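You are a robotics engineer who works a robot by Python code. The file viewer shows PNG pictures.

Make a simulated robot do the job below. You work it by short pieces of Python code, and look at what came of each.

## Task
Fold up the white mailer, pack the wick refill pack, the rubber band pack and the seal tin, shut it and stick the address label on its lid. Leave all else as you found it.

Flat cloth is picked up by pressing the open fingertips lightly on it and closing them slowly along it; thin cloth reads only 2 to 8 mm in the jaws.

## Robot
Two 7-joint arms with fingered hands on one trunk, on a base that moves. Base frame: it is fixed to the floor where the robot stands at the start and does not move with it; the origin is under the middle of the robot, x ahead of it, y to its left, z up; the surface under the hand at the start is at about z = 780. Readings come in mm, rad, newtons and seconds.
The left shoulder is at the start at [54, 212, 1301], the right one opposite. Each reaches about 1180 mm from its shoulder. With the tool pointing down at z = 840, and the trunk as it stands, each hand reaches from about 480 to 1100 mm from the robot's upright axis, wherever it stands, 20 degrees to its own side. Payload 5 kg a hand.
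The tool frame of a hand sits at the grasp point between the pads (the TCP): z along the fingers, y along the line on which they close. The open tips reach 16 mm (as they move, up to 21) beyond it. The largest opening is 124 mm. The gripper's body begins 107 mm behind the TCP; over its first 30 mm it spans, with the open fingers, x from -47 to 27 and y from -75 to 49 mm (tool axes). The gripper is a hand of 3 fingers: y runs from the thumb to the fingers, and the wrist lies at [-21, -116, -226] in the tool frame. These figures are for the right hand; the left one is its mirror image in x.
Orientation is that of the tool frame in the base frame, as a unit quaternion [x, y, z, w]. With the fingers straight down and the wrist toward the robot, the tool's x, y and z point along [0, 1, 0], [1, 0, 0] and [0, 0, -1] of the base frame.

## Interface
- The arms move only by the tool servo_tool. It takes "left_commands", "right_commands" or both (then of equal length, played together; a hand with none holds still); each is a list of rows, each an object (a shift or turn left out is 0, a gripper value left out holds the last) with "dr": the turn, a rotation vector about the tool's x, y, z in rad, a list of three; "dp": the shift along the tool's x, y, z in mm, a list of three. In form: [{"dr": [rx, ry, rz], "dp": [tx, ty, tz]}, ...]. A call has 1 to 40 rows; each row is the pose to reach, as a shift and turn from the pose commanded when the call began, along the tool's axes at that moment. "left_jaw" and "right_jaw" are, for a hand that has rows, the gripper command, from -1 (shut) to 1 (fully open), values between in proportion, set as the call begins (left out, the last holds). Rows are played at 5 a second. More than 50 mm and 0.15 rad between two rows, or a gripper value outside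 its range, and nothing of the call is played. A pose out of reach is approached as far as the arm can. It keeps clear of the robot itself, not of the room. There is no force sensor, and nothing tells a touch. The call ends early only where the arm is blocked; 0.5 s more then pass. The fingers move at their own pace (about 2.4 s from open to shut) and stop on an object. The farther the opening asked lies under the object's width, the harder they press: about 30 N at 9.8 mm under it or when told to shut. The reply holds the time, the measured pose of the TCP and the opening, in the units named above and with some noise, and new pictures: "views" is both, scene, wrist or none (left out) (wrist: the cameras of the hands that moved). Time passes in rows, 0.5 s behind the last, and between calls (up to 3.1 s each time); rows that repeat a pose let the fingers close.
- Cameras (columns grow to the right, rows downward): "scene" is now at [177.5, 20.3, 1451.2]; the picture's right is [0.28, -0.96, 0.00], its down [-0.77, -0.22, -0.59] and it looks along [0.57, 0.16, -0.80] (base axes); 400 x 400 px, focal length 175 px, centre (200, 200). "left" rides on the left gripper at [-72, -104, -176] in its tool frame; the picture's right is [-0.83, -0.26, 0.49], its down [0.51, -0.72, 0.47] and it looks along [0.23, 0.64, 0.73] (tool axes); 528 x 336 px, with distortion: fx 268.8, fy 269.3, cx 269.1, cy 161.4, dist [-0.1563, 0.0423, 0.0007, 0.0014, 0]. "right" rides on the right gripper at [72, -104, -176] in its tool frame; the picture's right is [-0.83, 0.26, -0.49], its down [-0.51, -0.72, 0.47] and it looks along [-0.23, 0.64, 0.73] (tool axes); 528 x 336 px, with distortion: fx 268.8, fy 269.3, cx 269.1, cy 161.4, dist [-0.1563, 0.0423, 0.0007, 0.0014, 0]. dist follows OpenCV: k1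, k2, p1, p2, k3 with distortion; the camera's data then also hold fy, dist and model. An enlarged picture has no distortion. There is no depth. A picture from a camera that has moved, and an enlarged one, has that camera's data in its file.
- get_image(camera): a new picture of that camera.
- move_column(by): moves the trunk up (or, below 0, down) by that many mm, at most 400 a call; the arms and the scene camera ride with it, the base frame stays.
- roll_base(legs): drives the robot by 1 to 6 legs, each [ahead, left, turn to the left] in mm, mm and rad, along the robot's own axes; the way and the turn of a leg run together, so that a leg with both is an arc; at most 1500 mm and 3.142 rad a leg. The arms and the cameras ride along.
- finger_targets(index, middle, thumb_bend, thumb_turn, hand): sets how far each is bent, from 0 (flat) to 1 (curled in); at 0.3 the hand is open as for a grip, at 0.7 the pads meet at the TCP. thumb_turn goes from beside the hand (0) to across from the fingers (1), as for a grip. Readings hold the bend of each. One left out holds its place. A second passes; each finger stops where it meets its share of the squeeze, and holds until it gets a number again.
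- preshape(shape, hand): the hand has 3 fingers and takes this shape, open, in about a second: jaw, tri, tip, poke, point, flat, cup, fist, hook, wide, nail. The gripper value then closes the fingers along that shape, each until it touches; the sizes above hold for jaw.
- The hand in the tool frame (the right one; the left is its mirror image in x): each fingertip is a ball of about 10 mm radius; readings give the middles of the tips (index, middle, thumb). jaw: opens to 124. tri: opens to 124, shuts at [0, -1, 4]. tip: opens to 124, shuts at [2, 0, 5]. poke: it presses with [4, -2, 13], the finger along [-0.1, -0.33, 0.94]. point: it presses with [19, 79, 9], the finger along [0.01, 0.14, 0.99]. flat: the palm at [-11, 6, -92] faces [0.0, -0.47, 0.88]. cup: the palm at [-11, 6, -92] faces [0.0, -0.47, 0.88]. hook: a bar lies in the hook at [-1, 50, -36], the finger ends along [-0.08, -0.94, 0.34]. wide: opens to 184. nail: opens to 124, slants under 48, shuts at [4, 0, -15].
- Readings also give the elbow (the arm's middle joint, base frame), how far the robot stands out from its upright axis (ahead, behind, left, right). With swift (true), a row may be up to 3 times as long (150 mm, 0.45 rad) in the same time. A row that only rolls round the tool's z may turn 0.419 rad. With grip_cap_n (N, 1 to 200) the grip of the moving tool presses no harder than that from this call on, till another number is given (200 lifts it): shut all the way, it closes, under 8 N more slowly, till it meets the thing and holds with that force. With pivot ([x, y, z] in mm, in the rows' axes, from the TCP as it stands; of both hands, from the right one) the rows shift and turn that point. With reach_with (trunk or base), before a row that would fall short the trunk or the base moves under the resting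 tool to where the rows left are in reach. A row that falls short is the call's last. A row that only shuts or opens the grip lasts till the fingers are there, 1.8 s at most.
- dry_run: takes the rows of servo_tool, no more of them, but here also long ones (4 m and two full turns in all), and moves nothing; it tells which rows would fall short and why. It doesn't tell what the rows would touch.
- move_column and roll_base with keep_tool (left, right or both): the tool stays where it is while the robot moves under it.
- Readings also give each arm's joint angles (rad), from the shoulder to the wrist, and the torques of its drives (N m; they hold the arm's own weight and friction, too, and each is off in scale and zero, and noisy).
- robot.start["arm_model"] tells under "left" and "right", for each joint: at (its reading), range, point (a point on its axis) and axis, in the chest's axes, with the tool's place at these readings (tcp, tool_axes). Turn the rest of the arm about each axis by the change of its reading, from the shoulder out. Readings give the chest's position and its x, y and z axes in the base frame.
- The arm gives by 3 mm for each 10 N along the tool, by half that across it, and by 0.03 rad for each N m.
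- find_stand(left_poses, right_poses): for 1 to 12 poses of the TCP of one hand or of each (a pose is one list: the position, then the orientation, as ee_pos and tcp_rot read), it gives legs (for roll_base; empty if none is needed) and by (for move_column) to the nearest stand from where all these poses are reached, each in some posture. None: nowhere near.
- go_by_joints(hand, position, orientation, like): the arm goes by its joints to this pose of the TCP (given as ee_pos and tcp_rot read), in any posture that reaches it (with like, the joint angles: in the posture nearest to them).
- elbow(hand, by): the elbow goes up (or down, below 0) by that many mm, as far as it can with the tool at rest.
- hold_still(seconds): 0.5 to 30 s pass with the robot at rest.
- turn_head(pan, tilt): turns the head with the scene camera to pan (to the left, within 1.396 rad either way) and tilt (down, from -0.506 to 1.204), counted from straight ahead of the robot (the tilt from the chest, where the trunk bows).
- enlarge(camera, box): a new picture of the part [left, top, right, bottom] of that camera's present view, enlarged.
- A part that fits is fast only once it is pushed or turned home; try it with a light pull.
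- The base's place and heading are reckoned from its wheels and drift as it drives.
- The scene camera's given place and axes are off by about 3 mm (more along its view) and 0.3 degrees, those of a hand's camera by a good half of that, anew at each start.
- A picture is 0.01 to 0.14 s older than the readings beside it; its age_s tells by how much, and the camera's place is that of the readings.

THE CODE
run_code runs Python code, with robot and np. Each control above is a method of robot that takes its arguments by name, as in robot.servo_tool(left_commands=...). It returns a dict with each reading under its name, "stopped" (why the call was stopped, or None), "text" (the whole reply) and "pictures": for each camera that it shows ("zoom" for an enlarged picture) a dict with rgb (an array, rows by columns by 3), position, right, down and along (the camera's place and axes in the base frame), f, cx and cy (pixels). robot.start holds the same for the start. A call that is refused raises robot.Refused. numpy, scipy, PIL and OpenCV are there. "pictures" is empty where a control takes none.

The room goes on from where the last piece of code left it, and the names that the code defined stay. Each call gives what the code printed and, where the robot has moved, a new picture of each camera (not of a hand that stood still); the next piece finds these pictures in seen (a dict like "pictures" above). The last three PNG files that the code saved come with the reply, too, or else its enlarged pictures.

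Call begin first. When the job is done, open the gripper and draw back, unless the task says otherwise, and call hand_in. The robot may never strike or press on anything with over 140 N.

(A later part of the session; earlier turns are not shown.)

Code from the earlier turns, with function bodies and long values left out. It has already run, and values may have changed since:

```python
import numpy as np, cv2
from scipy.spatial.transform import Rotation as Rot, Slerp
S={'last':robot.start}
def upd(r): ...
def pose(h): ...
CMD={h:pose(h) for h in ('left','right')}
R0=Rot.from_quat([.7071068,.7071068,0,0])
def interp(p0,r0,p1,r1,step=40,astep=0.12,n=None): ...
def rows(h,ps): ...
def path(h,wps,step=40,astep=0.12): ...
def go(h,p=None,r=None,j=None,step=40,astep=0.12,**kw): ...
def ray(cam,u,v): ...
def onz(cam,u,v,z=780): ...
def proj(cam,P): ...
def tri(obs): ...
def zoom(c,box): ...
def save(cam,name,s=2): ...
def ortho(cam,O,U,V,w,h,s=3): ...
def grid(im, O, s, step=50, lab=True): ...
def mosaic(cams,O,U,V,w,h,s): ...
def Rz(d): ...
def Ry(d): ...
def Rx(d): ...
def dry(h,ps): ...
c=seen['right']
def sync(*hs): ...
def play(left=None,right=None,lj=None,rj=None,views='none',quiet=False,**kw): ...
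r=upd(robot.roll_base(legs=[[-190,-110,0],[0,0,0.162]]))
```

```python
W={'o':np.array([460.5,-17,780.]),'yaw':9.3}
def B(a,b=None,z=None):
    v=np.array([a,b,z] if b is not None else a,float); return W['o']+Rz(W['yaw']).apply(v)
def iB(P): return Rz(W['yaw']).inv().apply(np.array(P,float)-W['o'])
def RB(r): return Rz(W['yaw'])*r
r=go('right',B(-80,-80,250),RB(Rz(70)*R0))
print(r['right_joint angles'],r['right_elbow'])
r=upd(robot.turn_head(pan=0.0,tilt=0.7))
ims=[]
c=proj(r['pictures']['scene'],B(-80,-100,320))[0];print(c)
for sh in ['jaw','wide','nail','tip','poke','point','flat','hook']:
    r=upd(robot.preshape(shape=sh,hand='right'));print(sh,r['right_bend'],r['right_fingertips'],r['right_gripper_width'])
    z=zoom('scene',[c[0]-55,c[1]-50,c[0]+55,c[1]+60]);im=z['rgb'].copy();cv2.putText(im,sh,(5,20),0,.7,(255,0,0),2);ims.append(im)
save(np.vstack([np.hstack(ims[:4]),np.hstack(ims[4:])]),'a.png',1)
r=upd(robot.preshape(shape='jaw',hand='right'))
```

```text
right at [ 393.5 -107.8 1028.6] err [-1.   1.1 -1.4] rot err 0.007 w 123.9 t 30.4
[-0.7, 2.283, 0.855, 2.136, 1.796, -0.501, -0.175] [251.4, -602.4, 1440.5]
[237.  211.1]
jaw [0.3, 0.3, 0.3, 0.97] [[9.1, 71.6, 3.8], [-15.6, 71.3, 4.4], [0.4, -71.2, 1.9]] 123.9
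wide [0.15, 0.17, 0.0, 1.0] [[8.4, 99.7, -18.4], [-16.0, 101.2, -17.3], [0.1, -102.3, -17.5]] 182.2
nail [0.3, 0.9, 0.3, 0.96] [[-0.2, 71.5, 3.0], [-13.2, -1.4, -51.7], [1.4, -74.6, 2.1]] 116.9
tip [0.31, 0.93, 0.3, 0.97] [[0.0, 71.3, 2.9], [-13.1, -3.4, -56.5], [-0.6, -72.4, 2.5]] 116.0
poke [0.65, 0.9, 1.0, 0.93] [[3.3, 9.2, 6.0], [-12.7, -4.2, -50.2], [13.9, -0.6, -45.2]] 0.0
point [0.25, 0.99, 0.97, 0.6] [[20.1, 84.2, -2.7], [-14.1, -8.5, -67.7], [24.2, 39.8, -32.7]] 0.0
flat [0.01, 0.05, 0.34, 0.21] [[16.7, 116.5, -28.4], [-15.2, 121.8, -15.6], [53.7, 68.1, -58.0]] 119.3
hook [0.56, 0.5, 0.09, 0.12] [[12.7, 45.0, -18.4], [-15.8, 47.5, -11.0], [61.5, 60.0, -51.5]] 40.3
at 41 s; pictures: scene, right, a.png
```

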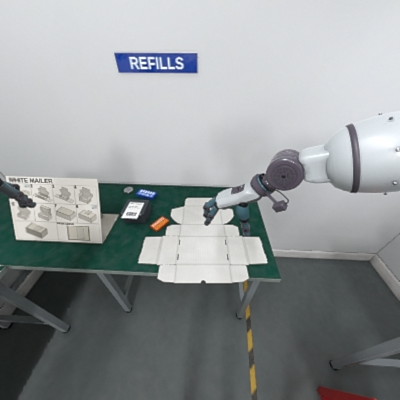

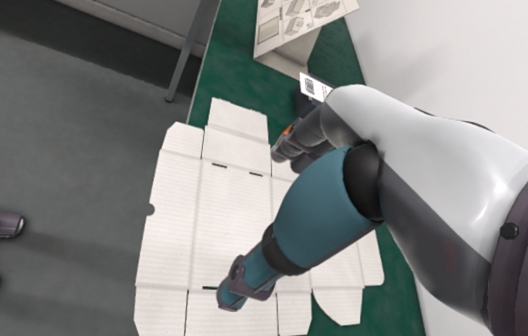

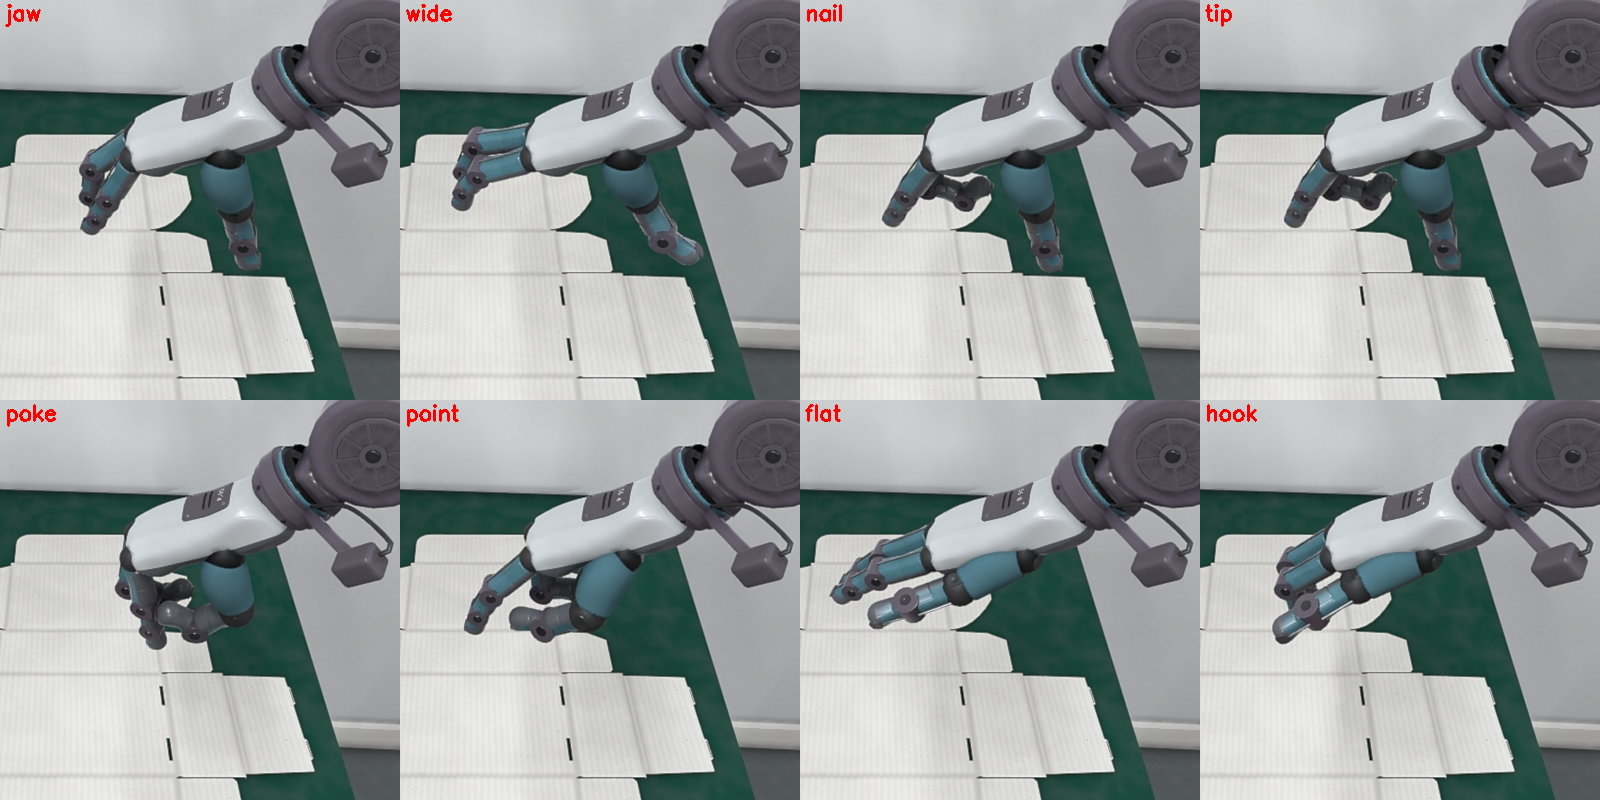

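```python
def jaw(h,j,n=6,**kw):
    return play(**{h:[CMD[h]]*n,h[0]+'j':j},quiet=True,**kw)
TAB={}
ims=[]
for sh in ['jaw','wide','nail']:
    upd(robot.preshape(shape=sh,hand='right'))
    for j in [1,.75,.5,.25,0,-.25,-.5,-.75,-.9,-1]:
        r=jaw('right',j,2);TAB[sh,j]=(r['right_gripper_width'],r['right_bend'],r['right_fingertips']);print(sh,j,*TAB[sh,j])
        if j in(-.5,-1) and sh!='wide':
            z=zoom('right',[120,110,340,330]);ims.append(cv2.resize(z['rgb'],(500,500)))
save(np.vstack([np.hstack(ims[:2]),np.hstack(ims[2:])]),'a.png',1)
r=upd(robot.preshape(shape='jaw',hand='right'))
```

```text
jaw 1 119.0 [0.32, 0.3, 0.18, 0.98] [[8.6, 65.7, 5.5], [-14.9, 71.5, 5.5], [-0.2, -72.3, 2.2]]
jaw 0.75 110.7 [0.34, 0.36, 0.35, 0.98] [[8.0, 60.1, 6.1], [-14.4, 62.1, 5.3], [-0.2, -60.3, 4.6]]
jaw 0.5 91.1 [0.4, 0.4, 0.41, 0.99] [[8.6, 56.3, 5.1], [-15.5, 55.9, 4.8], [0.1, -57.5, 3.0]]
jaw 0.25 77.0 [0.45, 0.45, 0.45, 0.99] [[8.2, 47.4, 4.2], [-14.8, 49.2, 4.7], [-0.5, -50.2, 3.1]]
jaw 0 60.3 [0.51, 0.5, 0.5, 1.0] [[8.1, 40.5, 5.4], [-14.5, 40.1, 4.9], [0.8, -40.6, 3.3]]
jaw -0.25 46.6 [0.55, 0.55, 0.55, 1.0] [[7.6, 33.3, 5.3], [-15.2, 32.9, 4.3], [-0.6, -34.7, 3.3]]
jaw -0.5 31.7 [0.6, 0.6, 0.6, 1.0] [[8.0, 25.1, 3.9], [-14.5, 24.4, 5.4], [0.5, -25.5, 4.1]]
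jaw -0.75 13.1 [0.64, 0.65, 0.66, 1.0] [[7.8, 18.3, 5.7], [-15.2, 17.4, 4.9], [-0.2, -18.1, 3.8]]
jaw -0.9 5.3 [0.67, 0.68, 0.69, 1.0] [[8.5, 13.6, 5.4], [-14.5, 13.2, 4.8], [0.4, -14.0, 4.1]]
jaw -1 0.0 [0.7, 0.71, 0.7, 1.0] [[11.8, 4.3, 4.1], [-15.4, 4.6, 4.2], [-0.6, -2.8, 1.3]]
wide 1 183.7 [0.15, 0.16, 0.0, 1.0] [[8.1, 101.6, -19.2], [-16.1, 101.6, -18.2], [-0.1, -103.1, -18.7]]
wide 0.75 161.4 [0.22, 0.22, 0.0, 1.0] [[8.4, 88.9, -9.3], [-15.6, 90.0, -7.0], [-0.5, -91.9, -8.7]]
wide 0.5 138.0 [0.29, 0.28, 0.18, 0.97] [[7.9, 76.4, -0.3], [-15.8, 77.5, 1.4], [-0.5, -77.0, -1.4]]
wide 0.25 112.4 [0.34, 0.33, 0.34, 0.98] [[7.8, 65.7, 4.0], [-14.6, 67.1, 5.8], [0.1, -68.3, 2.8]]
wide 0 91.7 [0.41, 0.4, 0.4, 0.99] [[8.0, 55.0, 4.9], [-15.4, 55.4, 4.5], [-0.3, -57.2, 3.7]]
wide -0.25 69.4 [0.48, 0.48, 0.48, 1.0] [[7.9, 44.1, 4.5], [-14.7, 43.9, 5.0], [0.3, -45.0, 4.1]]
wide -0.5 44.5 [0.55, 0.55, 0.56, 1.0] [[8.3, 33.0, 4.6], [-15.1, 31.5, 6.0], [-0.5, -33.4, 2.8]]
wide -0.75 23.8 [0.64, 0.63, 0.62, 1.0] [[7.3, 19.2, 3.8], [-15.6, 19.6, 4.7], [0.4, -20.9, 3.3]]
wide -0.9 7.2 [0.67, 0.67, 0.67, 1.0] [[8.6, 13.1, 4.5], [-15.3, 14.2, 4.7], [0.6, -16.0, 3.2]]
wide -1 0.0 [0.7, 0.72, 0.7, 1.0] [[7.8, 5.6, 5.2], [-14.6, 3.4, 2.7], [-1.3, -4.5, 1.8]]
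nail 1 116.0 [0.31, 0.93, 0.3, 0.97] [[1.2, 70.7, 2.7], [-12.8, -3.6, -57.0], [0.0, -73.2, 2.1]]
nail 0.75 107.3 [0.34, 0.93, 0.36, 0.98] [[1.3, 63.6, 4.8], [-12.8, -3.6, -57.0], [-0.5, -64.6, 3.5]]
nail 0.5 94.8 [0.39, 0.93, 0.4, 0.99] [[0.7, 55.9, 4.3], [-12.8, -3.6, -57.0], [0.1, -56.9, 4.3]]
nail 0.25 78.6 [0.44, 0.93, 0.45, 0.99] [[0.6, 49.1, 4.8], [-13.0, -4.2, -55.4], [0.6, -49.6, 4.1]]
nail 0 62.4 [0.53, 0.93, 0.45, 1.0] [[1.0, 39.3, -3.4], [-12.9, -4.5, -57.6], [1.4, -41.5, -4.1]]
nail -0.25 46.8 [0.65, 0.93, 0.44, 1.0] [[3.3, 33.2, -13.8], [-12.9, -4.5, -57.6], [1.9, -34.0, -15.7]]
nail -0.5 31.3 [0.71, 0.93, 0.5, 1.0] [[4.0, 25.0, -14.5], [-12.9, -4.5, -57.6], [3.1, -26.5, -16.1]]
nail -0.75 15.6 [0.73, 0.93, 0.5, 1.0] [[5.2, 17.8, -13.9], [-12.6, -3.7, -55.9], [3.5, -18.4, -17.8]]
nail -0.9 6.0 [0.74, 0.93, 0.5, 1.0] [[6.1, 13.2, -15.0], [-13.1, -4.4, -57.6], [2.7, -14.2, -16.8]]
nail -1 0.0 [0.76, 0.96, 0.56, 1.0] [[7.0, 5.0, -16.4], [-13.2, -5.3, -62.4], [2.1, -7.9, -17.8]]
at 84 s; pictures: scene, a.png
```

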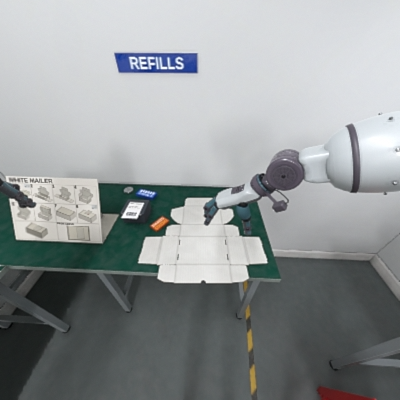

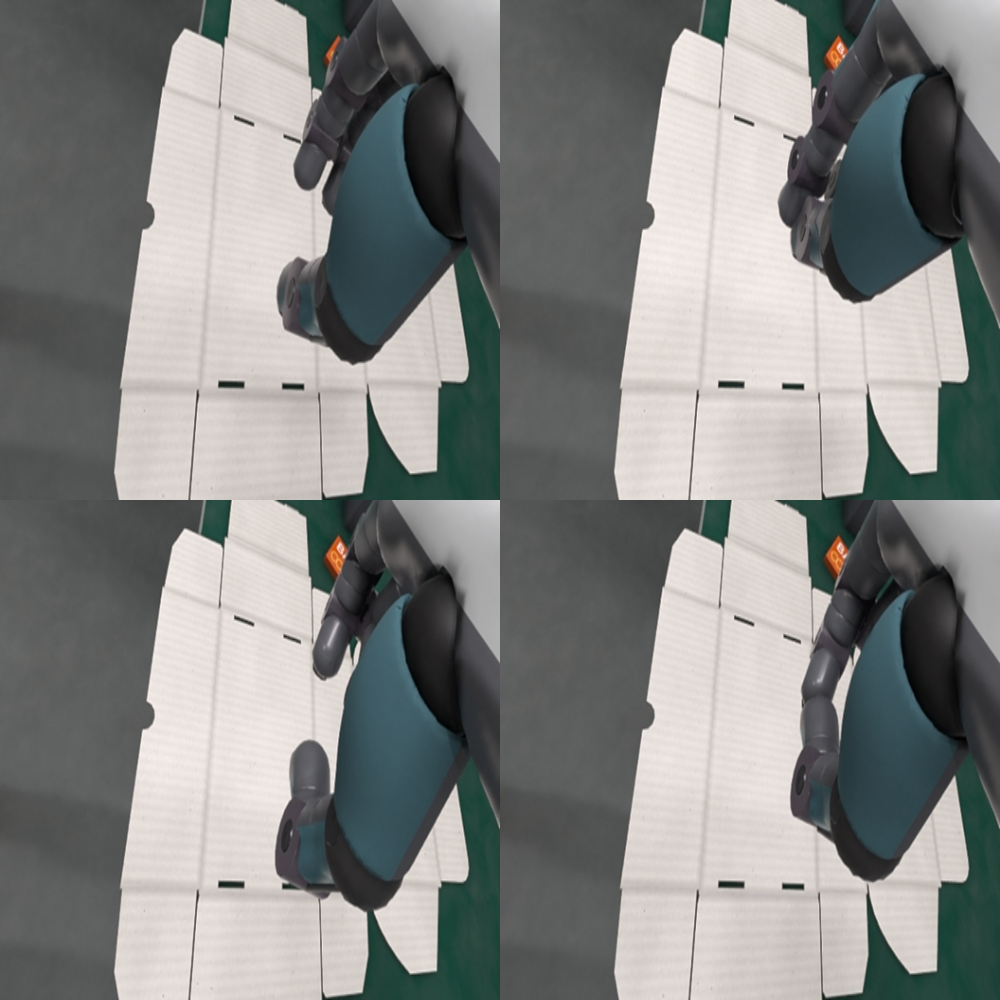

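```python
r=go('right',B(0,-250,200),RB(R0))
r=go('left',B(-150,330,330),RB(R0))
r=go('left',B(0,250,200),RB(R0))
def top(cams,z=2,amax=400,bmax=320,w=640,h=600,s=2):
    im=mosaic(cams,B(amax,bmax,z),Rz(W['yaw']).apply([0,-1,0]),Rz(W['yaw']).apply([-1,0,0]),w,h,s)
    return grid(im,(amax,bmax),s)
def img(c): return robot.get_image(camera=c)['pictures'][c]
cr=img('right');cl=img('left')
save(top([cr]),'a.png',1);save(top([cl]),'b.png',1)
print(r['right_joint angles'],r['left_joint angles'])
```

```text
right at [ 499.8 -262.6  979.7] err [-1.1  1.1 -0.3] rot err 0.005 w 117.4 t 89.0
left at [ 258.6  283.5 1108.8] err [-0.5 -0.9 -1.2] rot err 0.010 w 123.6 t 90.6
left at [418.9 228.8 978.7] err [-1.2 -0.9 -1.3] rot err 0.009 w 123.7 t 92.3
[-0.759, 2.105, 0.824, 2.15, 0.85, -0.915, 1.401] [-0.7, 2.194, 0.738, 2.162, 0.836, -0.894, 1.522]
at 92 s; pictures: scene, right, left, a.png, b.png
```

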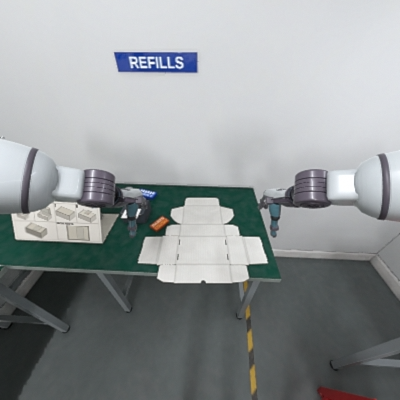

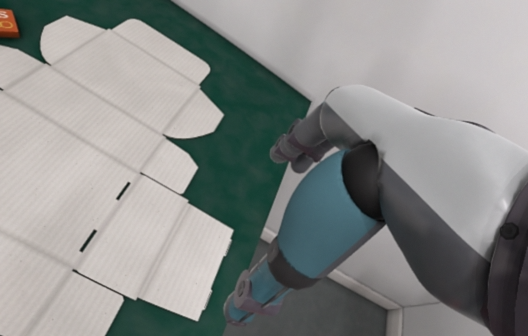

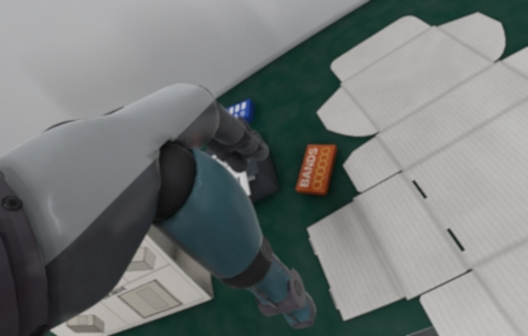

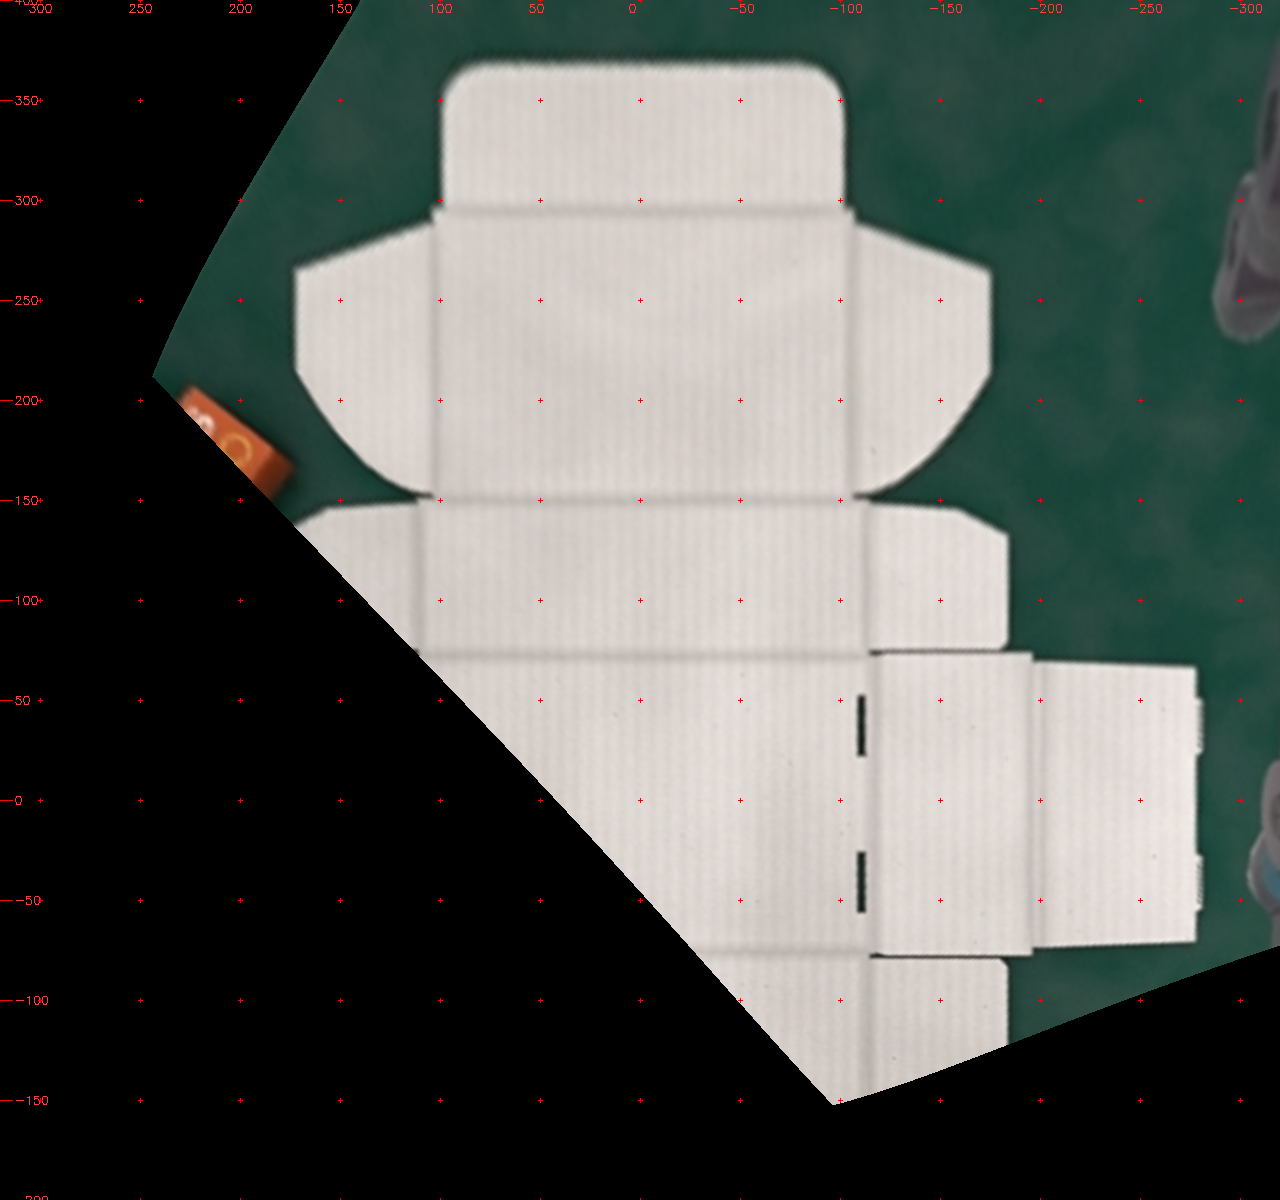

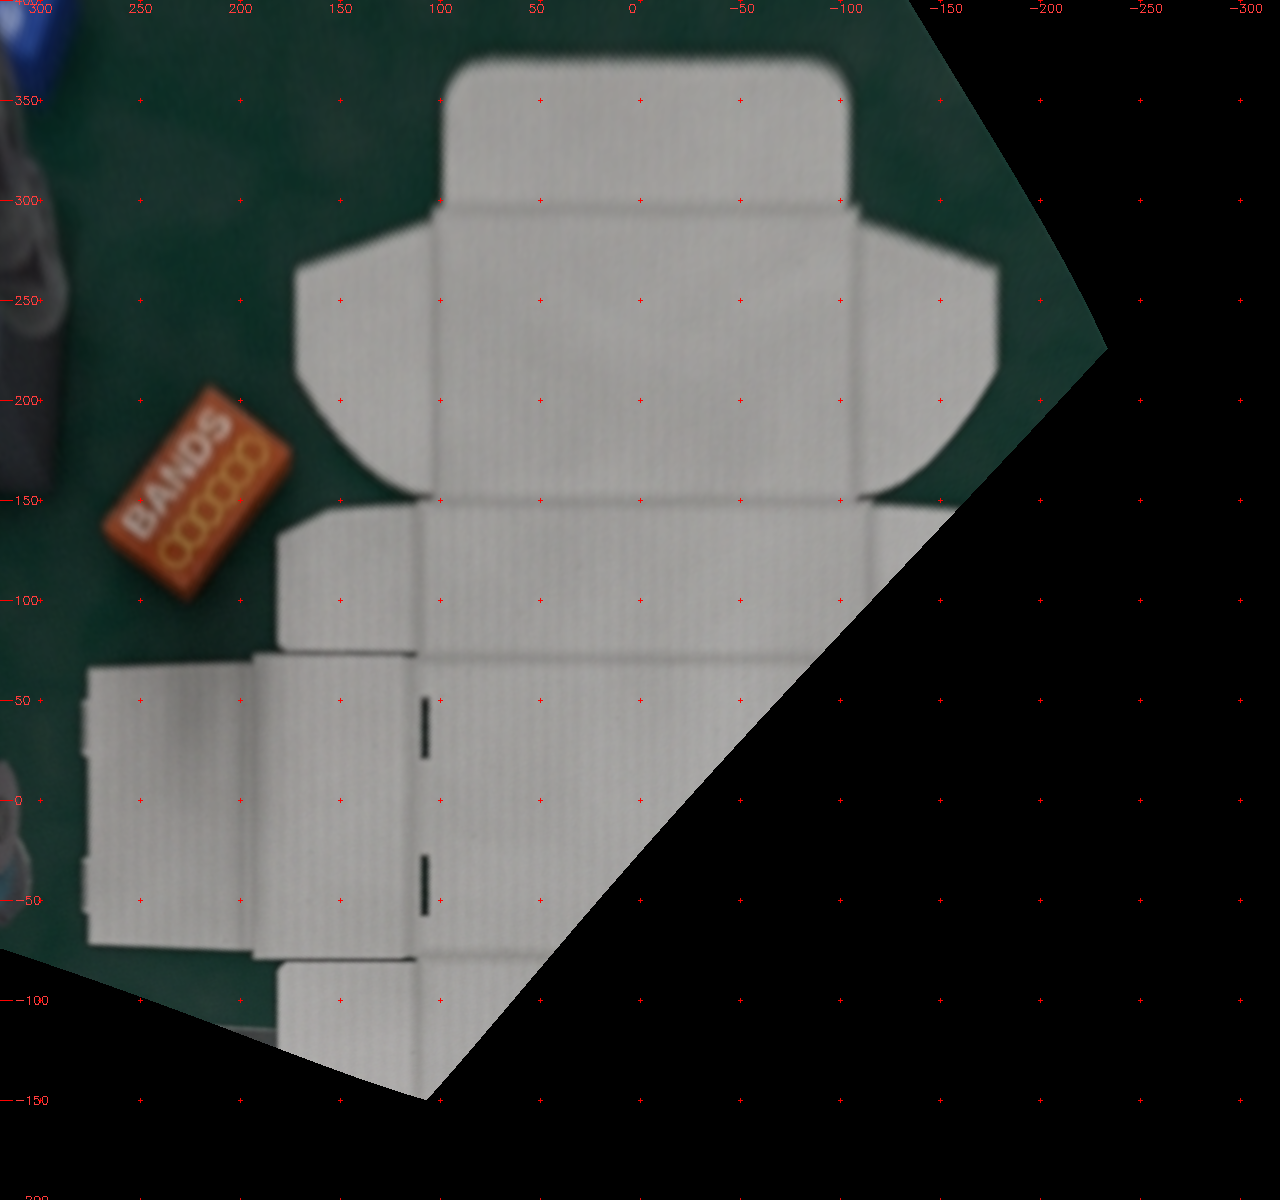

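```python
W['o']=B(-2.5,-1.5,0)
r=go('left',B(-50,300,330),RB(R0))
cam=np.array(seen['scene']['position']);P=B(-60,0,300)
x=cam-(P+np.array([0,-40,50]));x/=np.linalg.norm(x)
yl=np.cross([0,0,1],-x);yl/=np.linalg.norm(yl) # left
zd=np.cross(x,yl)
th=np.radians(55)
zt=np.cos(th)*zd+np.sin(th)*yl;yt=np.cross(zt,x)
Rp=Rot.from_matrix(np.stack([x,yt,zt],1))
print(dry('right',path('right',[(P,Rp)],100,.3)))
r=go('right',P,Rp)
def prof():
    p,q=pose('right');c=proj(img('scene'),p+q.apply([0,-10,-90]))[0]
    z=zoom('scene',[c[0]-62,c[1]-62,c[0]+62,c[1]+62])
    s=1.6;im=ortho(z,p+q.apply([0,-180,-270]),q.apply([0,1,0]),q.apply([0,0,1]),330,310,s)
    for y in range(-150,151,50):
        for zz in range(-250,1,50): cv2.drawMarker(im,(int((y+180)*s),int((zz+270)*s)),(255,0,0) if (y,zz)!=(0,0) else (255,255,0),cv2.MARKER_CROSS,7,1)
    return im
ims=[]
for sh,j in [('jaw',1),('jaw',-1),('wide',1),('nail',-.3),('poke',None),('point',None)]:
    upd(robot.preshape(shape=sh,hand='right'))
    if j is not None: jaw('right',j,10)
    im=prof();cv2.putText(im,sh,(5,20),0,.7,(255,0,0),2);ims.append(im)
save(np.vstack([np.hstack(ims[:3]),np.hstack(ims[3:])]),'a.png',1)
```

```text
left at [ 358.8  268.3 1110.7] err [-1.7 -0.8  0.7] rot err 0.007 w 123.7 t 96.4
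every row is in reach
right fingertips at the last pose, as now bent (base frame): [[425.0, 17.0, 1126.0], [445.0, 19.0, 1112.0], [360.0, -68.0, 1034.0]]
right at [ 397.4  -26.9 1079.3] err [-1.7  1.7 -0.7] rot err 0.005 w 117.4 t 99.5
at 122 s; pictures: scene, right, left, a.png
```

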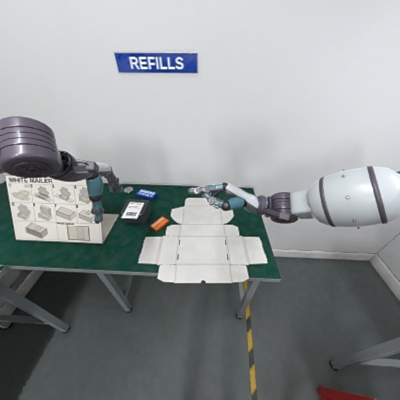

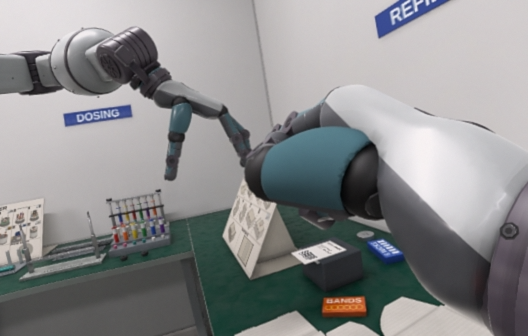

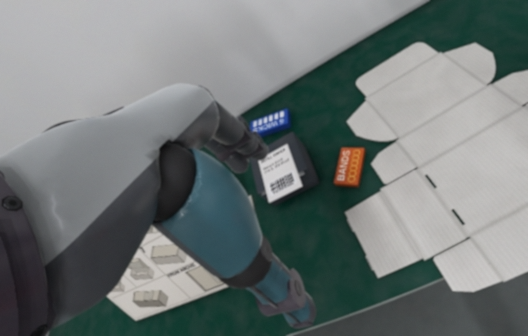

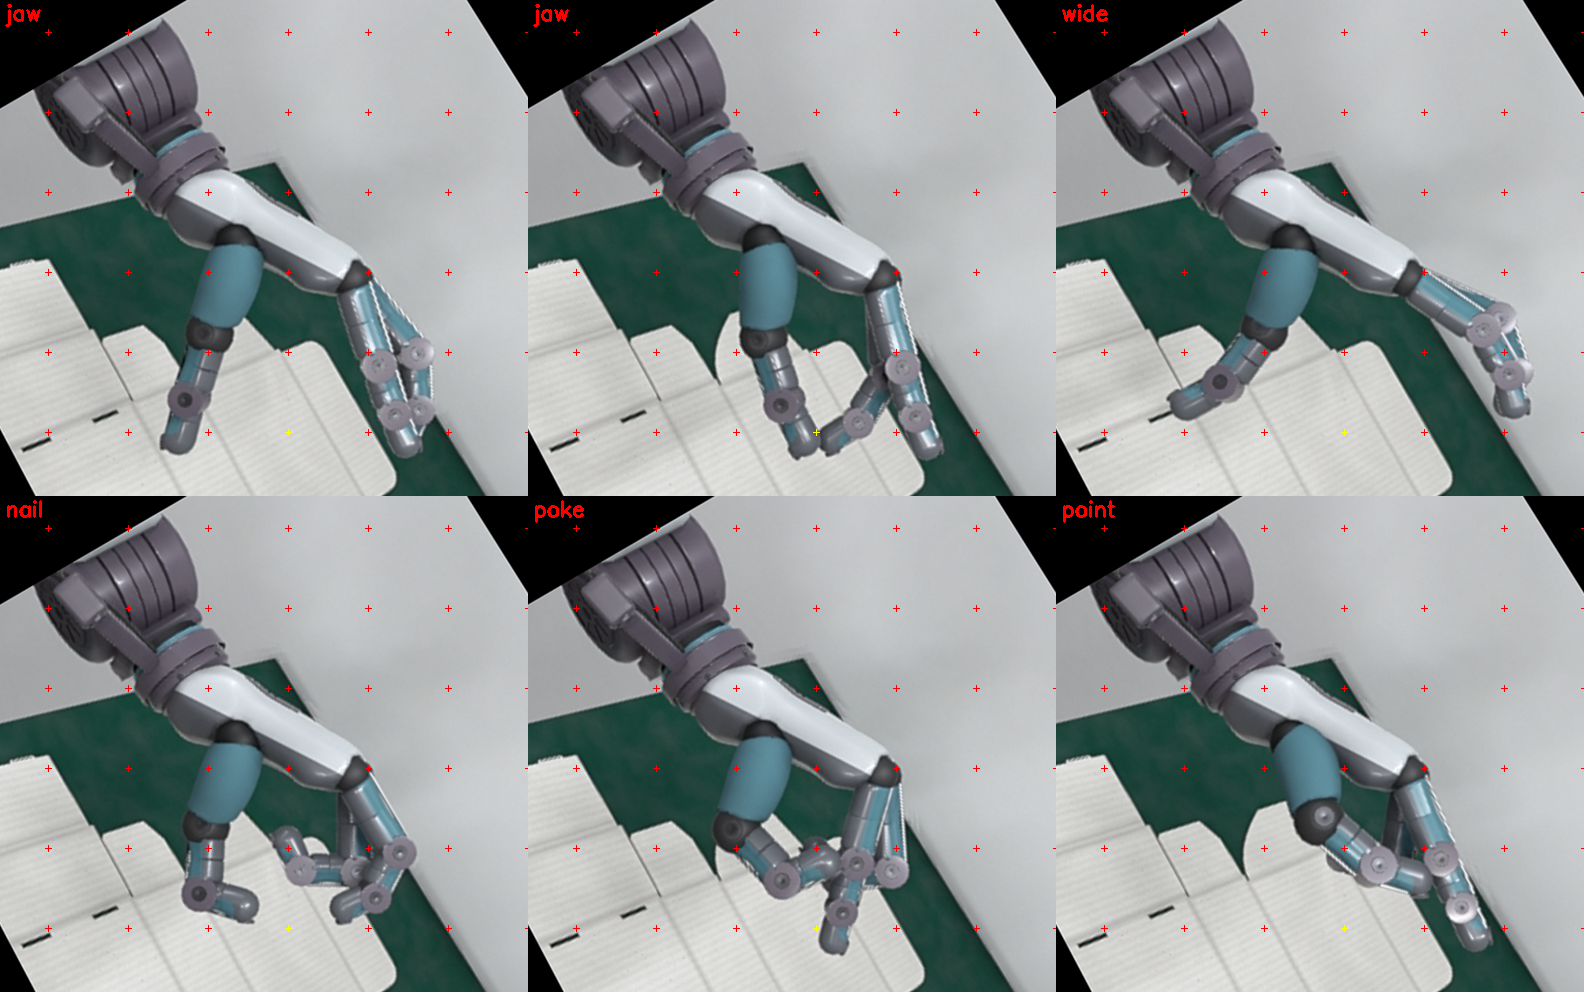

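```python
def tips(h):
    p,q=pose(h); return np.array([iB(p+q.apply(t)) for t in S['last'][h+'_fingertips']])
def at(pt,off,R):
    # TCP pose so that tool point off lies at work-frame point pt ; R is in work frame
    Rb=RB(R); return (B(pt)-Rb.apply(off),Rb)
def st(h):
    r=S['last'];print(h,'bend',r[h+'_bend'],'tips(tool)',r[h+'_fingertips'],'\n  tips(work)',tips(h).round(1).tolist(),'q',r[h+'_joint angles'])
r=go('right',B(-100,-200,220),RB(R0))
upd(robot.preshape(shape='jaw',hand='right'));st('right')
upd(robot.preshape(shape='poke',hand='left'));upd(robot.hold_still(seconds=1));st('left')
RL=Rz(-70)*R0
offL=np.array(S['last']['left_fingertips'][0])
r=go('left',*at([25,60,120],offL,RL));r=go('left',*at([25,60,22],offL,RL),step=25)
st('left')
def probe(h,d,n,fi=0):
    for k in range(n):
        p,q=CMD[h];r=play(**{h:[(p+Rz(W['yaw']).apply(d),q)]},quiet=True)
        print('cmd',iB(CMD[h][0]),'err',iB(pose(h)[0])-iB(CMD[h][0]),'tip',tips(h)[fi],r[h+'_fingertips'][fi],r[h+'_joint torques'][:4])
probe('left',[0,0,-2],7)
```

```text
right at [ 391.2 -231.3 1000.7] err [-0.7  1.1  0.7] rot err 0.005 w 119.2 t 125.2
right bend [0.3, 0.33, 0.32, 0.96] tips(tool) [[7.8, 70.4, 4.3], [-16.2, 66.6, 6.3], [1.1, -68.8, 2.9]] 
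  tips(work) [[-30.2, -191.0, 216.2], [-33.9, -215.0, 214.2], [-169.3, -197.9, 218.0]] q [-0.822, 2.053, 0.904, 2.41, 0.759, -1.122, 1.552]
left bend [0.7, 0.93, 1.0, 1.0] tips(tool) [[-3.8, 2.2, 3.8], [12.7, -3.6, -55.0], [-9.1, -3.8, -49.7]] 
  tips(work) [[-49.8, 295.6, 326.9], [-55.4, 312.1, 385.7], [-55.8, 290.3, 380.4]] q [-0.4, 1.972, 0.723, 2.29, 1.119, -1.019, 1.222]
left at [472.9  48.1 902.9] err [-2.6 -0.  -0.9] rot err 0.003 w 0.0 t 131.4
left at [474.5  49.2 804. ] err [-1.   1.1 -1.8] rot err 0.003 w 0.0 t 132.7
left bend [0.71, 0.93, 1.0, 1.0] tips(tool) [[-4.8, 1.5, 4.1], [12.7, -3.6, -55.0], [-9.1, -3.8, -49.7]] 
  tips(work) [[23.0, 61.5, 19.9], [37.6, 72.2, 79.0], [17.1, 64.9, 73.7]] q [-1.169, 2.55, 0.888, 1.67, 1.854, -0.286, -0.419]
cmd [27.8 63.4 23.8] err [-0.6  0.1  0. ] tip [23.2 60.4 19.7] [-4.8, 1.5, 4.1] [44.12, -0.75, 16.14, -0.81]
cmd [27.8 63.4 21.8] err [-0.9 -0.1 -1.1] tip [22.9 60.2 16.6] [-4.8, 1.5, 4.1] [44.29, -0.79, 15.94, -0.93]
cmd [27.8 63.4 19.8] err [-0.8  0.9 -0.4] tip [23.1 61.2 15.3] [-4.8, 1.5, 4.1] [43.32, -1.43, 16.11, -1.32]
cmd [27.8 63.4 17.8] err [-3.   1.7  0.2] tip [20.9 62.  13.9] [-4.8, 1.5, 4.1] [43.61, -1.28, 15.96, -1.11]
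NOTE left hand out of reach, approached as far as the arm can row 1 (row 1: joint 1, 2 at its end (1 is at the shoulder); short by 4.0 mm and 0.0 rad)
STOPPED None
Traceback (most recent call last):
  File "code18", line 19, in <module>
    probe('left',[0,0,-2],7)
    ~~~~~^^^^^^^^^^^^^^^^^^^
  File "code18", line 17, in probe
    p,q=CMD[h];r=play(**{h:[(p+Rz(W['yaw']).apply(d),q)]},quiet=True)
                 ~~~~^^^^^^^^^^^^^^^^^^^^^^^^^^^^^^^^^^^^^^^^^^^^^^^^
  File "code13", line 31, in play
    if S['bad'] and S.get('raise',True): raise RuntimeError('move fell short / stopped')
                                         ^^^^^^^^^^^^^^^^^^^^^^^^^^^^^^^^^^^^^^^^^^^^^^^
RuntimeError: move fell short / stopped
at 136 s; pictures: scene, right, left
```

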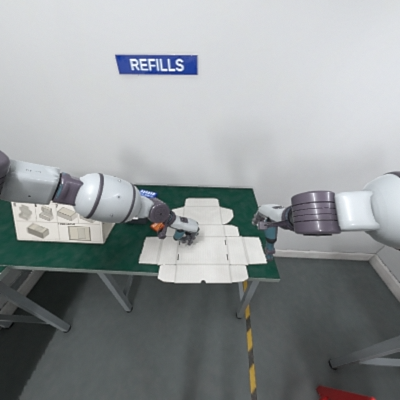

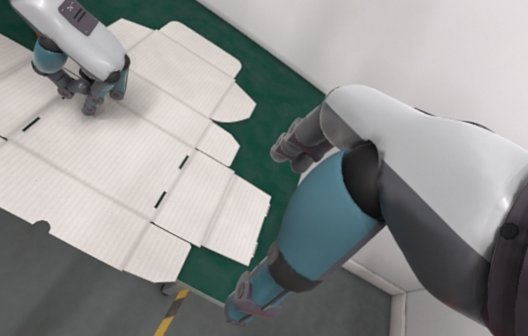

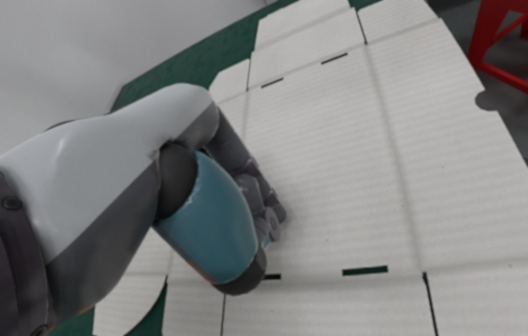

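```python
S['raise']=False
r=go('left',CMD['left'][0]+[0,0,110]);S['raise']=True
from scipy.optimize import least_squares
AM=robot.start['arm_model']
def fk(h,q,chest=None):
    m=AM[h];Rm=np.eye(3);t=np.zeros(3);pts=[]
    for i in range(7):
        pt=np.array(m['point'][i]);pts.append(Rm@pt+t)
        Ri=Rot.from_rotvec(np.array(m['axis'][i])*(q[i]-m['at'][i])).as_matrix()
        t=t+Rm@(pt-Ri@pt);Rm=Rm@Ri
    p=Rm@np.array(m['tcp'])+t;Rt=Rm@np.array(m['tool_axes']).T
    r=S['last'];C=np.array(r['chest axes']).T;c=np.array(r['chest position'])
    return C@p+c,Rot.from_matrix(C@Rt),np.array([C@x+c for x in pts])
for h in('left','right'):
    p,q,pts=fk(h,S['last'][h+'_joint angles']);print(p-pose(h)[0],(q.inv()*pose(h)[1]).magnitude(),pts[3],S['last'][h+'_elbow'])
def ik(h,p,R,q0,qn=None,wn=1.0):
    rg=np.array(AM[h]['range']);qn=np.array(q0 if qn is None else qn)
    def f(q):
        a,b,_=fk(h,q);return np.r_[a-p,(b.inv()*R).as_rotvec()*300,wn*(q-qn)]
    s=least_squares(f,np.clip(q0,rg[:,0]+.011,rg[:,1]-.011),bounds=(rg[:,0]+.01,rg[:,1]-.01))
    return s.x,np.linalg.norm(s.fun[:6]),np.min(np.minimum(s.x-rg[:,0],rg[:,1]-s.x))
QN=np.array([0.6,0.7,-0.2,1.9,0.6,-1.4,0.3])
for h in('left','right'):
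    q,e,m=ik(h,*pose(h),QN);print(h,q.round(2).tolist(),e,m,fk(h,q)[2][3])
for h in('left','right'):
    r=upd(robot.elbow(hand=h,by=-300));print(r[h+'_joint angles'],r[h+'_elbow'],r['stopped'],pose(h)[0]-CMD[h][0])
```

```text
left at [473.7  49.2 907.7] err [ 1.4  0.  -0.3] rot err 0.003 w 0.0 t 139.1
[-1.6 -0.6  0.2] 0.0046839470214818674 [ 176.7  430.1 1372. ] [176.7, 427.2, 1372.2]
[-0.3 -0.2 -0.4] 0.0028090976337718124 [ 191.8 -676.8 1380.7] [190.8, -675.8, 1381.1]
left [0.94, 0.4, -0.5, 1.78, 1.02, -1.51, -0.52] 0.004812079536790691 0.4980196993291335 [ 66.2 321.5 948.6]
right [0.67, 0.61, -0.26, 2.41, 0.48, -1.85, 0.62] 0.0037071373551429616 0.1053892316329268 [  88.6 -546.1  937.5]
[-1.154, 2.421, 1.124, 1.785, 1.709, -0.529, -0.286] [155.6, 454.8, 1310.9] None [ 0.3 -0.6  1.7]
[-1.145, 1.979, 1.279, 2.412, 0.764, -1.241, 1.421] [180.6, -693.7, 1309.3] None [-1.4  1.5 -1. ]
at 142 s; pictures: scene, left
```

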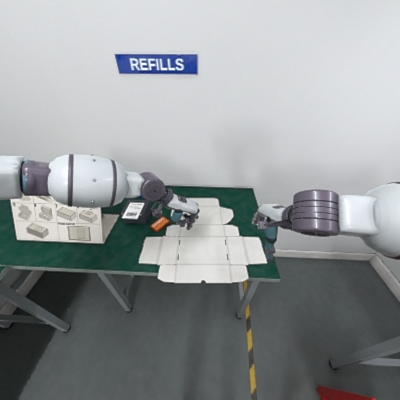

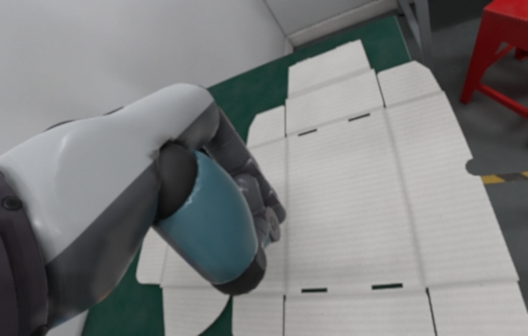

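```python
sync()
r=go('left',B(-40,170,300),RB(Rz(-30)*R0))
r=go('right',B(-40,-220,300),RB(Rz(20)*R0))
QT={}
for h in('left','right'):
    q,e,m=ik(h,*CMD[h],QN);QT[h]=q;q0=np.array(S['last'][h+'_joint angles']);print(h,q0,q.round(2).tolist(),e,m)
    for k in np.linspace(0,1,6):
        p,R,pts=fk(h,q0+(q-q0)*k);print(iB(p),iB(pts[3]),iB(pts[5]))
```

```text
left at [ 394.1  142.3 1078.6] err [ 2.8 -0.1 -1.4] rot err 0.005 w 0.0 t 145.9
right at [ 456.3 -243.5 1083.6] err [ 1.9 -1.   3.6] rot err 0.012 w 117.0 t 147.1
left [-0.8  2.1  1.   2.2  1.2 -0.8  0.9] [0.96, 0.59, -0.34, 2.22, 0.86, -1.77, 0.29] 0.0027298556034727655 0.24028653329850402
[-38.1 170.5 302.9] [-344.6  619.4  634.4] [-128.6  247.6  527.8]
[-36.5 383.2 337.1] [-485.1  686.9  612. ] [-158.3  392.3  560.2]
[-82.2 492.3 314.5] [-577.8  707.7  505.2] [-199.9  479.2  539.6]
[-98.1 473.1 259.2] [-580.   678.2  362.3] [-203.8  482.2  490.3]
[-68.3 348.3 241.3] [-488.6  600.7  249. ] [-163.8  397.7  471.7]
[-40. 170. 300.] [-342.7  483.8  218. ] [-129.6  246.4  525.4]
right [-0.8  2.   1.1  2.2  1.1 -0.9  0.8] [0.89, 0.7, -0.23, 2.23, 0.87, -1.74, 0.34] 0.0024295793602449184 0.2637141411235051
[ -38.4 -218.7  304.6] [-408.4 -626.5  596. ] [-142.1 -278.8  529. ]
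[ -55.9 -389.1  331.3] [-525.  -665.1  573.1] [-177.8 -390.4  554.6]
[ -97.5 -475.2  314.3] [-598.6 -671.6  483.5] [-214.7 -457.6  539.4]
[-109.6 -462.7  272.6] [-598.  -644.4  364.7] [-218.4 -462.1  502.5]
[ -79.6 -366.3  256.4] [-519.3 -585.   265.5] [-183.  -399.5  486.4]
[ -40. -220.  300.] [-387.9 -497.4  228.7] [-141.4 -279.7  525.5]
at 147 s; pictures: scene, right, left
```

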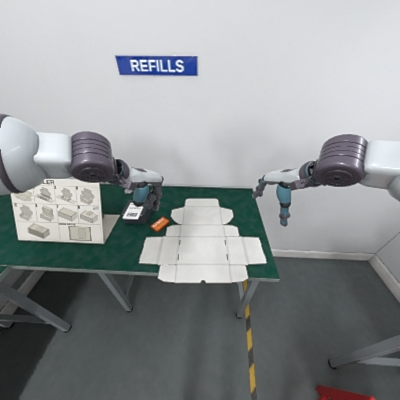

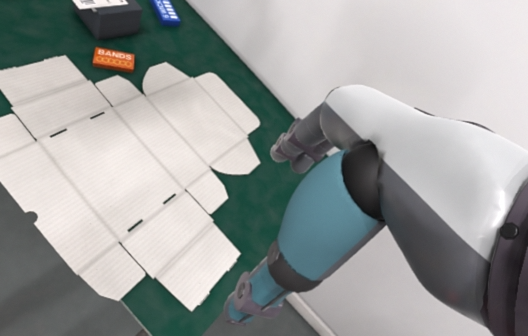

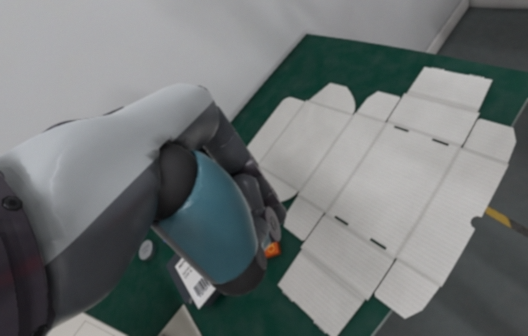

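```python
def gj(h,p,R,like=None):
    a=dict(hand=h,position=[float(x) for x in p],orientation=[float(x) for x in R.as_quat()])
    if like is not None:a['like']=[float(x) for x in like]
    r=upd(robot.go_by_joints(**a));CMD[h]=(np.array(p,float),R)
    print(h,r['stopped'],r[h+'_joint angles'],pose(h)[0]-p,[ (k,r[k]) for k in r if k not in robot.start]);return r
for h in('left','right'):
    try: gj(h,*CMD[h],like=QT[h])
    except robot.Refused as e: print(e)
```

```text
left None [1.361, 0.979, -0.894, 2.224, 1.08, -1.358, 0.574] [-0.8  0.1  0.6] []
right None [1.07, 0.976, -0.524, 2.231, 1.011, -1.499, 0.534] [0.1 0.6 1.4] []
at 164 s; pictures: scene, right, left
```

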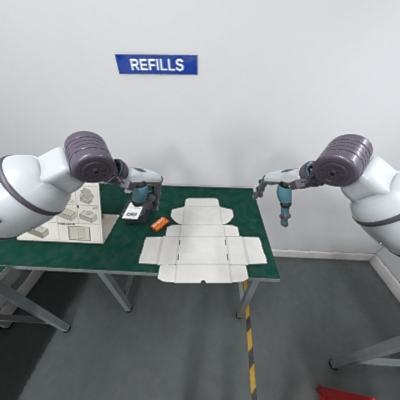

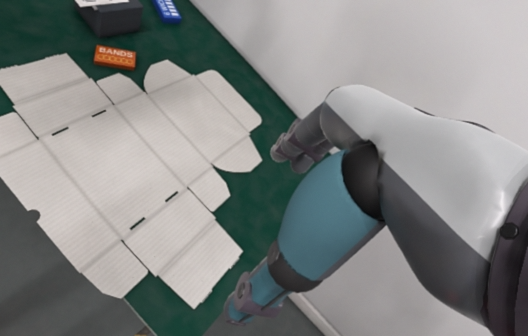

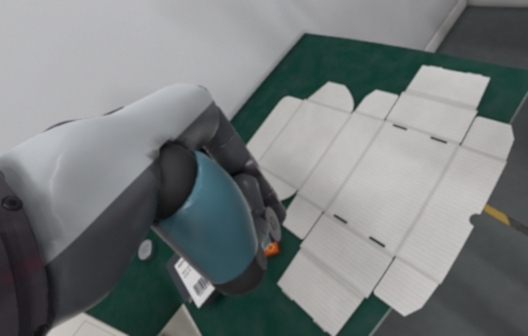

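```python
offL=np.array([-4.5,1.7,4.0])
r=go('left',*at([25,60,120],offL,RL));r=go('left',*at([25,60,18],offL,RL),step=25)
st('left')
probe('left',[0,0,-2],7)
```

```text
left at [476.2  47.9 902.9] err [-0.1 -0.2 -1.1] rot err 0.004 w 0.0 t 167.3
left at [477.   47.3 803.9] err [ 0.7 -0.8  1.9] rot err 0.005 w 0.0 t 168.9
left bend [0.71, 0.93, 1.0, 1.0] tips(tool) [[-4.8, 1.5, 4.1], [13.1, -4.0, -57.2], [-9.1, -3.8, -49.7]] 
  tips(work) [[25.2, 59.2, 19.8], [40.1, 70.8, 81.1], [19.3, 62.9, 73.6]] q [1.187, 0.665, -1.117, 1.663, 1.262, -0.967, -0.433]
cmd [28.6 63.1 20. ] err [-0.3 -0.2  0.8] tip [24.4 59.9 16.7] [-4.8, 1.5, 4.1] [37.06, 5.57, 16.91, 8.06]
cmd [28.6 63.1 18. ] err [ 0.6 -0.4 -0.5] tip [25.3 59.7 13.4] [-4.8, 1.5, 4.1] [37.88, 5.75, 17.07, 8.24]
cmd [28.6 63.1 16. ] err [ 0.7 -0.6  1.4] tip [25.3 59.5 13.3] [-4.8, 1.5, 4.1] [35.18, 5.94, 15.51, 7.25]
cmd [28.6 63.1 14. ] err [-0.1 -1.   4.8] tip [24.2 58.5 14.1] [-5.3, 1.8, 4.7] [32.26, 6.56, 13.56, 5.66]
cmd [28.6 63.1 12. ] err [-0.1 -1.   6.8] tip [24.  61.  15.4] [-4.6, -0.5, 3.4] [30.42, 7.78, 12.17, 5.89]
cmd [28.6 63.1 10. ] err [ 0.2 -1.6  8.7] tip [24.4 60.4 15.3] [-4.6, -0.5, 3.4] [27.76, 8.43, 9.66, 4.22]
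cmd [28.6 63.1  8. ] err [ 1.4 -1.8  9.1] tip [25.5 60.2 13.7] [-4.6, -0.5, 3.4] [24.52, 8.38, 7.48, 3.71]
at 173 s; pictures: scene, left
```

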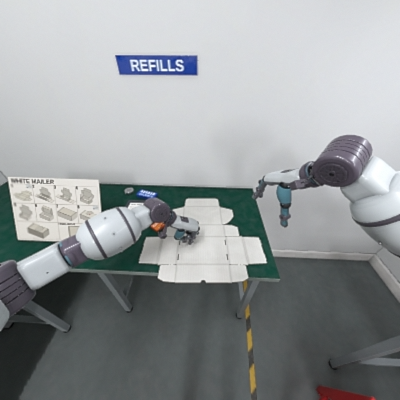

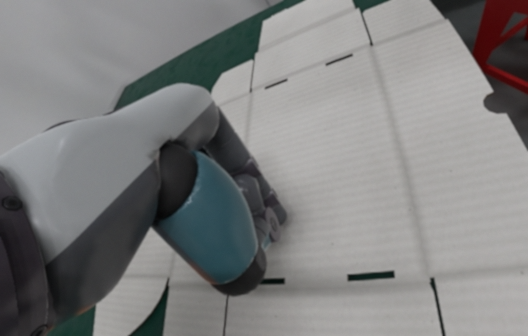

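```python
r=go('left',CMD['left'][0]+[0,0,4])
def ft(h,**k):
    r=upd(robot.finger_targets(hand=h,**k));return r
upd(robot.preshape(shape='nail',hand='right'));jaw('right',-.3,10);st('right')
ft('right',index=0.0,middle=0.0);ft('right',index=0.0,middle=0.0);st('right')
```

```text
left at [476.   48.2 797.8] err [-0.3  0.1  5.8] rot err 0.004 w 0.0 t 175.2
right bend [0.66, 0.93, 0.48, 1.0] tips(tool) [[2.8, 31.8, -14.2], [-12.6, -4.5, -57.0], [2.8, -32.1, -17.5]] 
  tips(work) [[-11.3, -206.5, 313.1], [-40.2, -233.4, 355.9], [-71.4, -228.3, 316.4]] q [1.065, 0.976, -0.524, 2.227, 1.009, -1.494, 0.531]
right bend [0.12, 0.39, 0.47, 1.0] tips(tool) [[14.5, 103.9, -19.9], [-14.8, 61.0, -4.8], [2.8, -32.1, -17.5]] 
  tips(work) [[52.5, -171.0, 318.9], [22.1, -213.1, 303.8], [-71.4, -228.3, 316.5]] q [1.065, 0.976, -0.524, 2.227, 1.009, -1.494, 0.531]
at 183 s; pictures: scene, right
```

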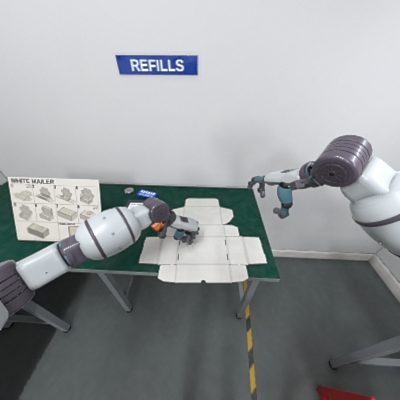

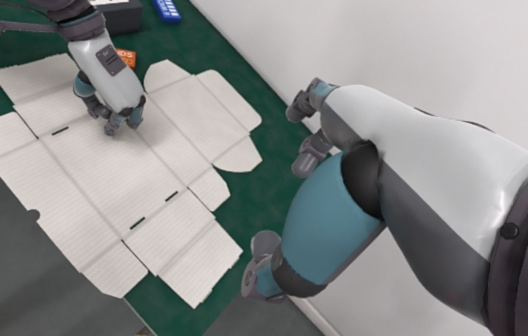

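```python
upd(robot.hold_still(seconds=2));st('right')
offT=np.array(S['last']['right_fingertips'][2])
RT=Ry(-25)*R0
print(RT.apply([0,1,0]))
ps=path('right',[at([-185,-55,120],offT,RT),at([-185,-55,-16],offT,RT),at([-143,-55,-16],offT,RT)+(15,)])
print(dry('right',ps))
r=play(right=ps);st('right')
```

```text
right bend [0.01, 0.09, 0.37, 1.0] tips(tool) [[15.5, 117.3, -30.0], [-15.0, 116.4, -14.6], [2.8, -32.1, -17.5]] 
  tips(work) [[64.7, -165.4, 329.0], [74.3, -194.4, 313.6], [-71.4, -228.3, 316.5]] q [1.065, 0.976, -0.524, 2.227, 1.009, -1.494, 0.531]
[0.9 0.  0.4]
every row is in reach
right fingertips at the last pose, as now bent (base frame): [[453.0, -62.0, 839.0], [463.0, -92.0, 823.0], [326.0, -96.0, 764.0]]
right at [363.3 -92.1 762.3] err [0.8 1.  0.6] rot err 0.005 w 136.8 t 188.6
right bend [0.01, 0.0, 0.37, 1.0] tips(tool) [[15.5, 117.3, -30.0], [-14.8, 131.0, -24.3], [2.8, -32.1, -17.5]] 
  tips(work) [[-11.9, -41.5, 59.0], [3.0, -71.8, 59.5], [-142.1, -54.2, -15.3]] q [0.497, 0.648, -0.967, 2.145, -0.522, -1.178, 1.248]
at 189 s; pictures: scene, right
```

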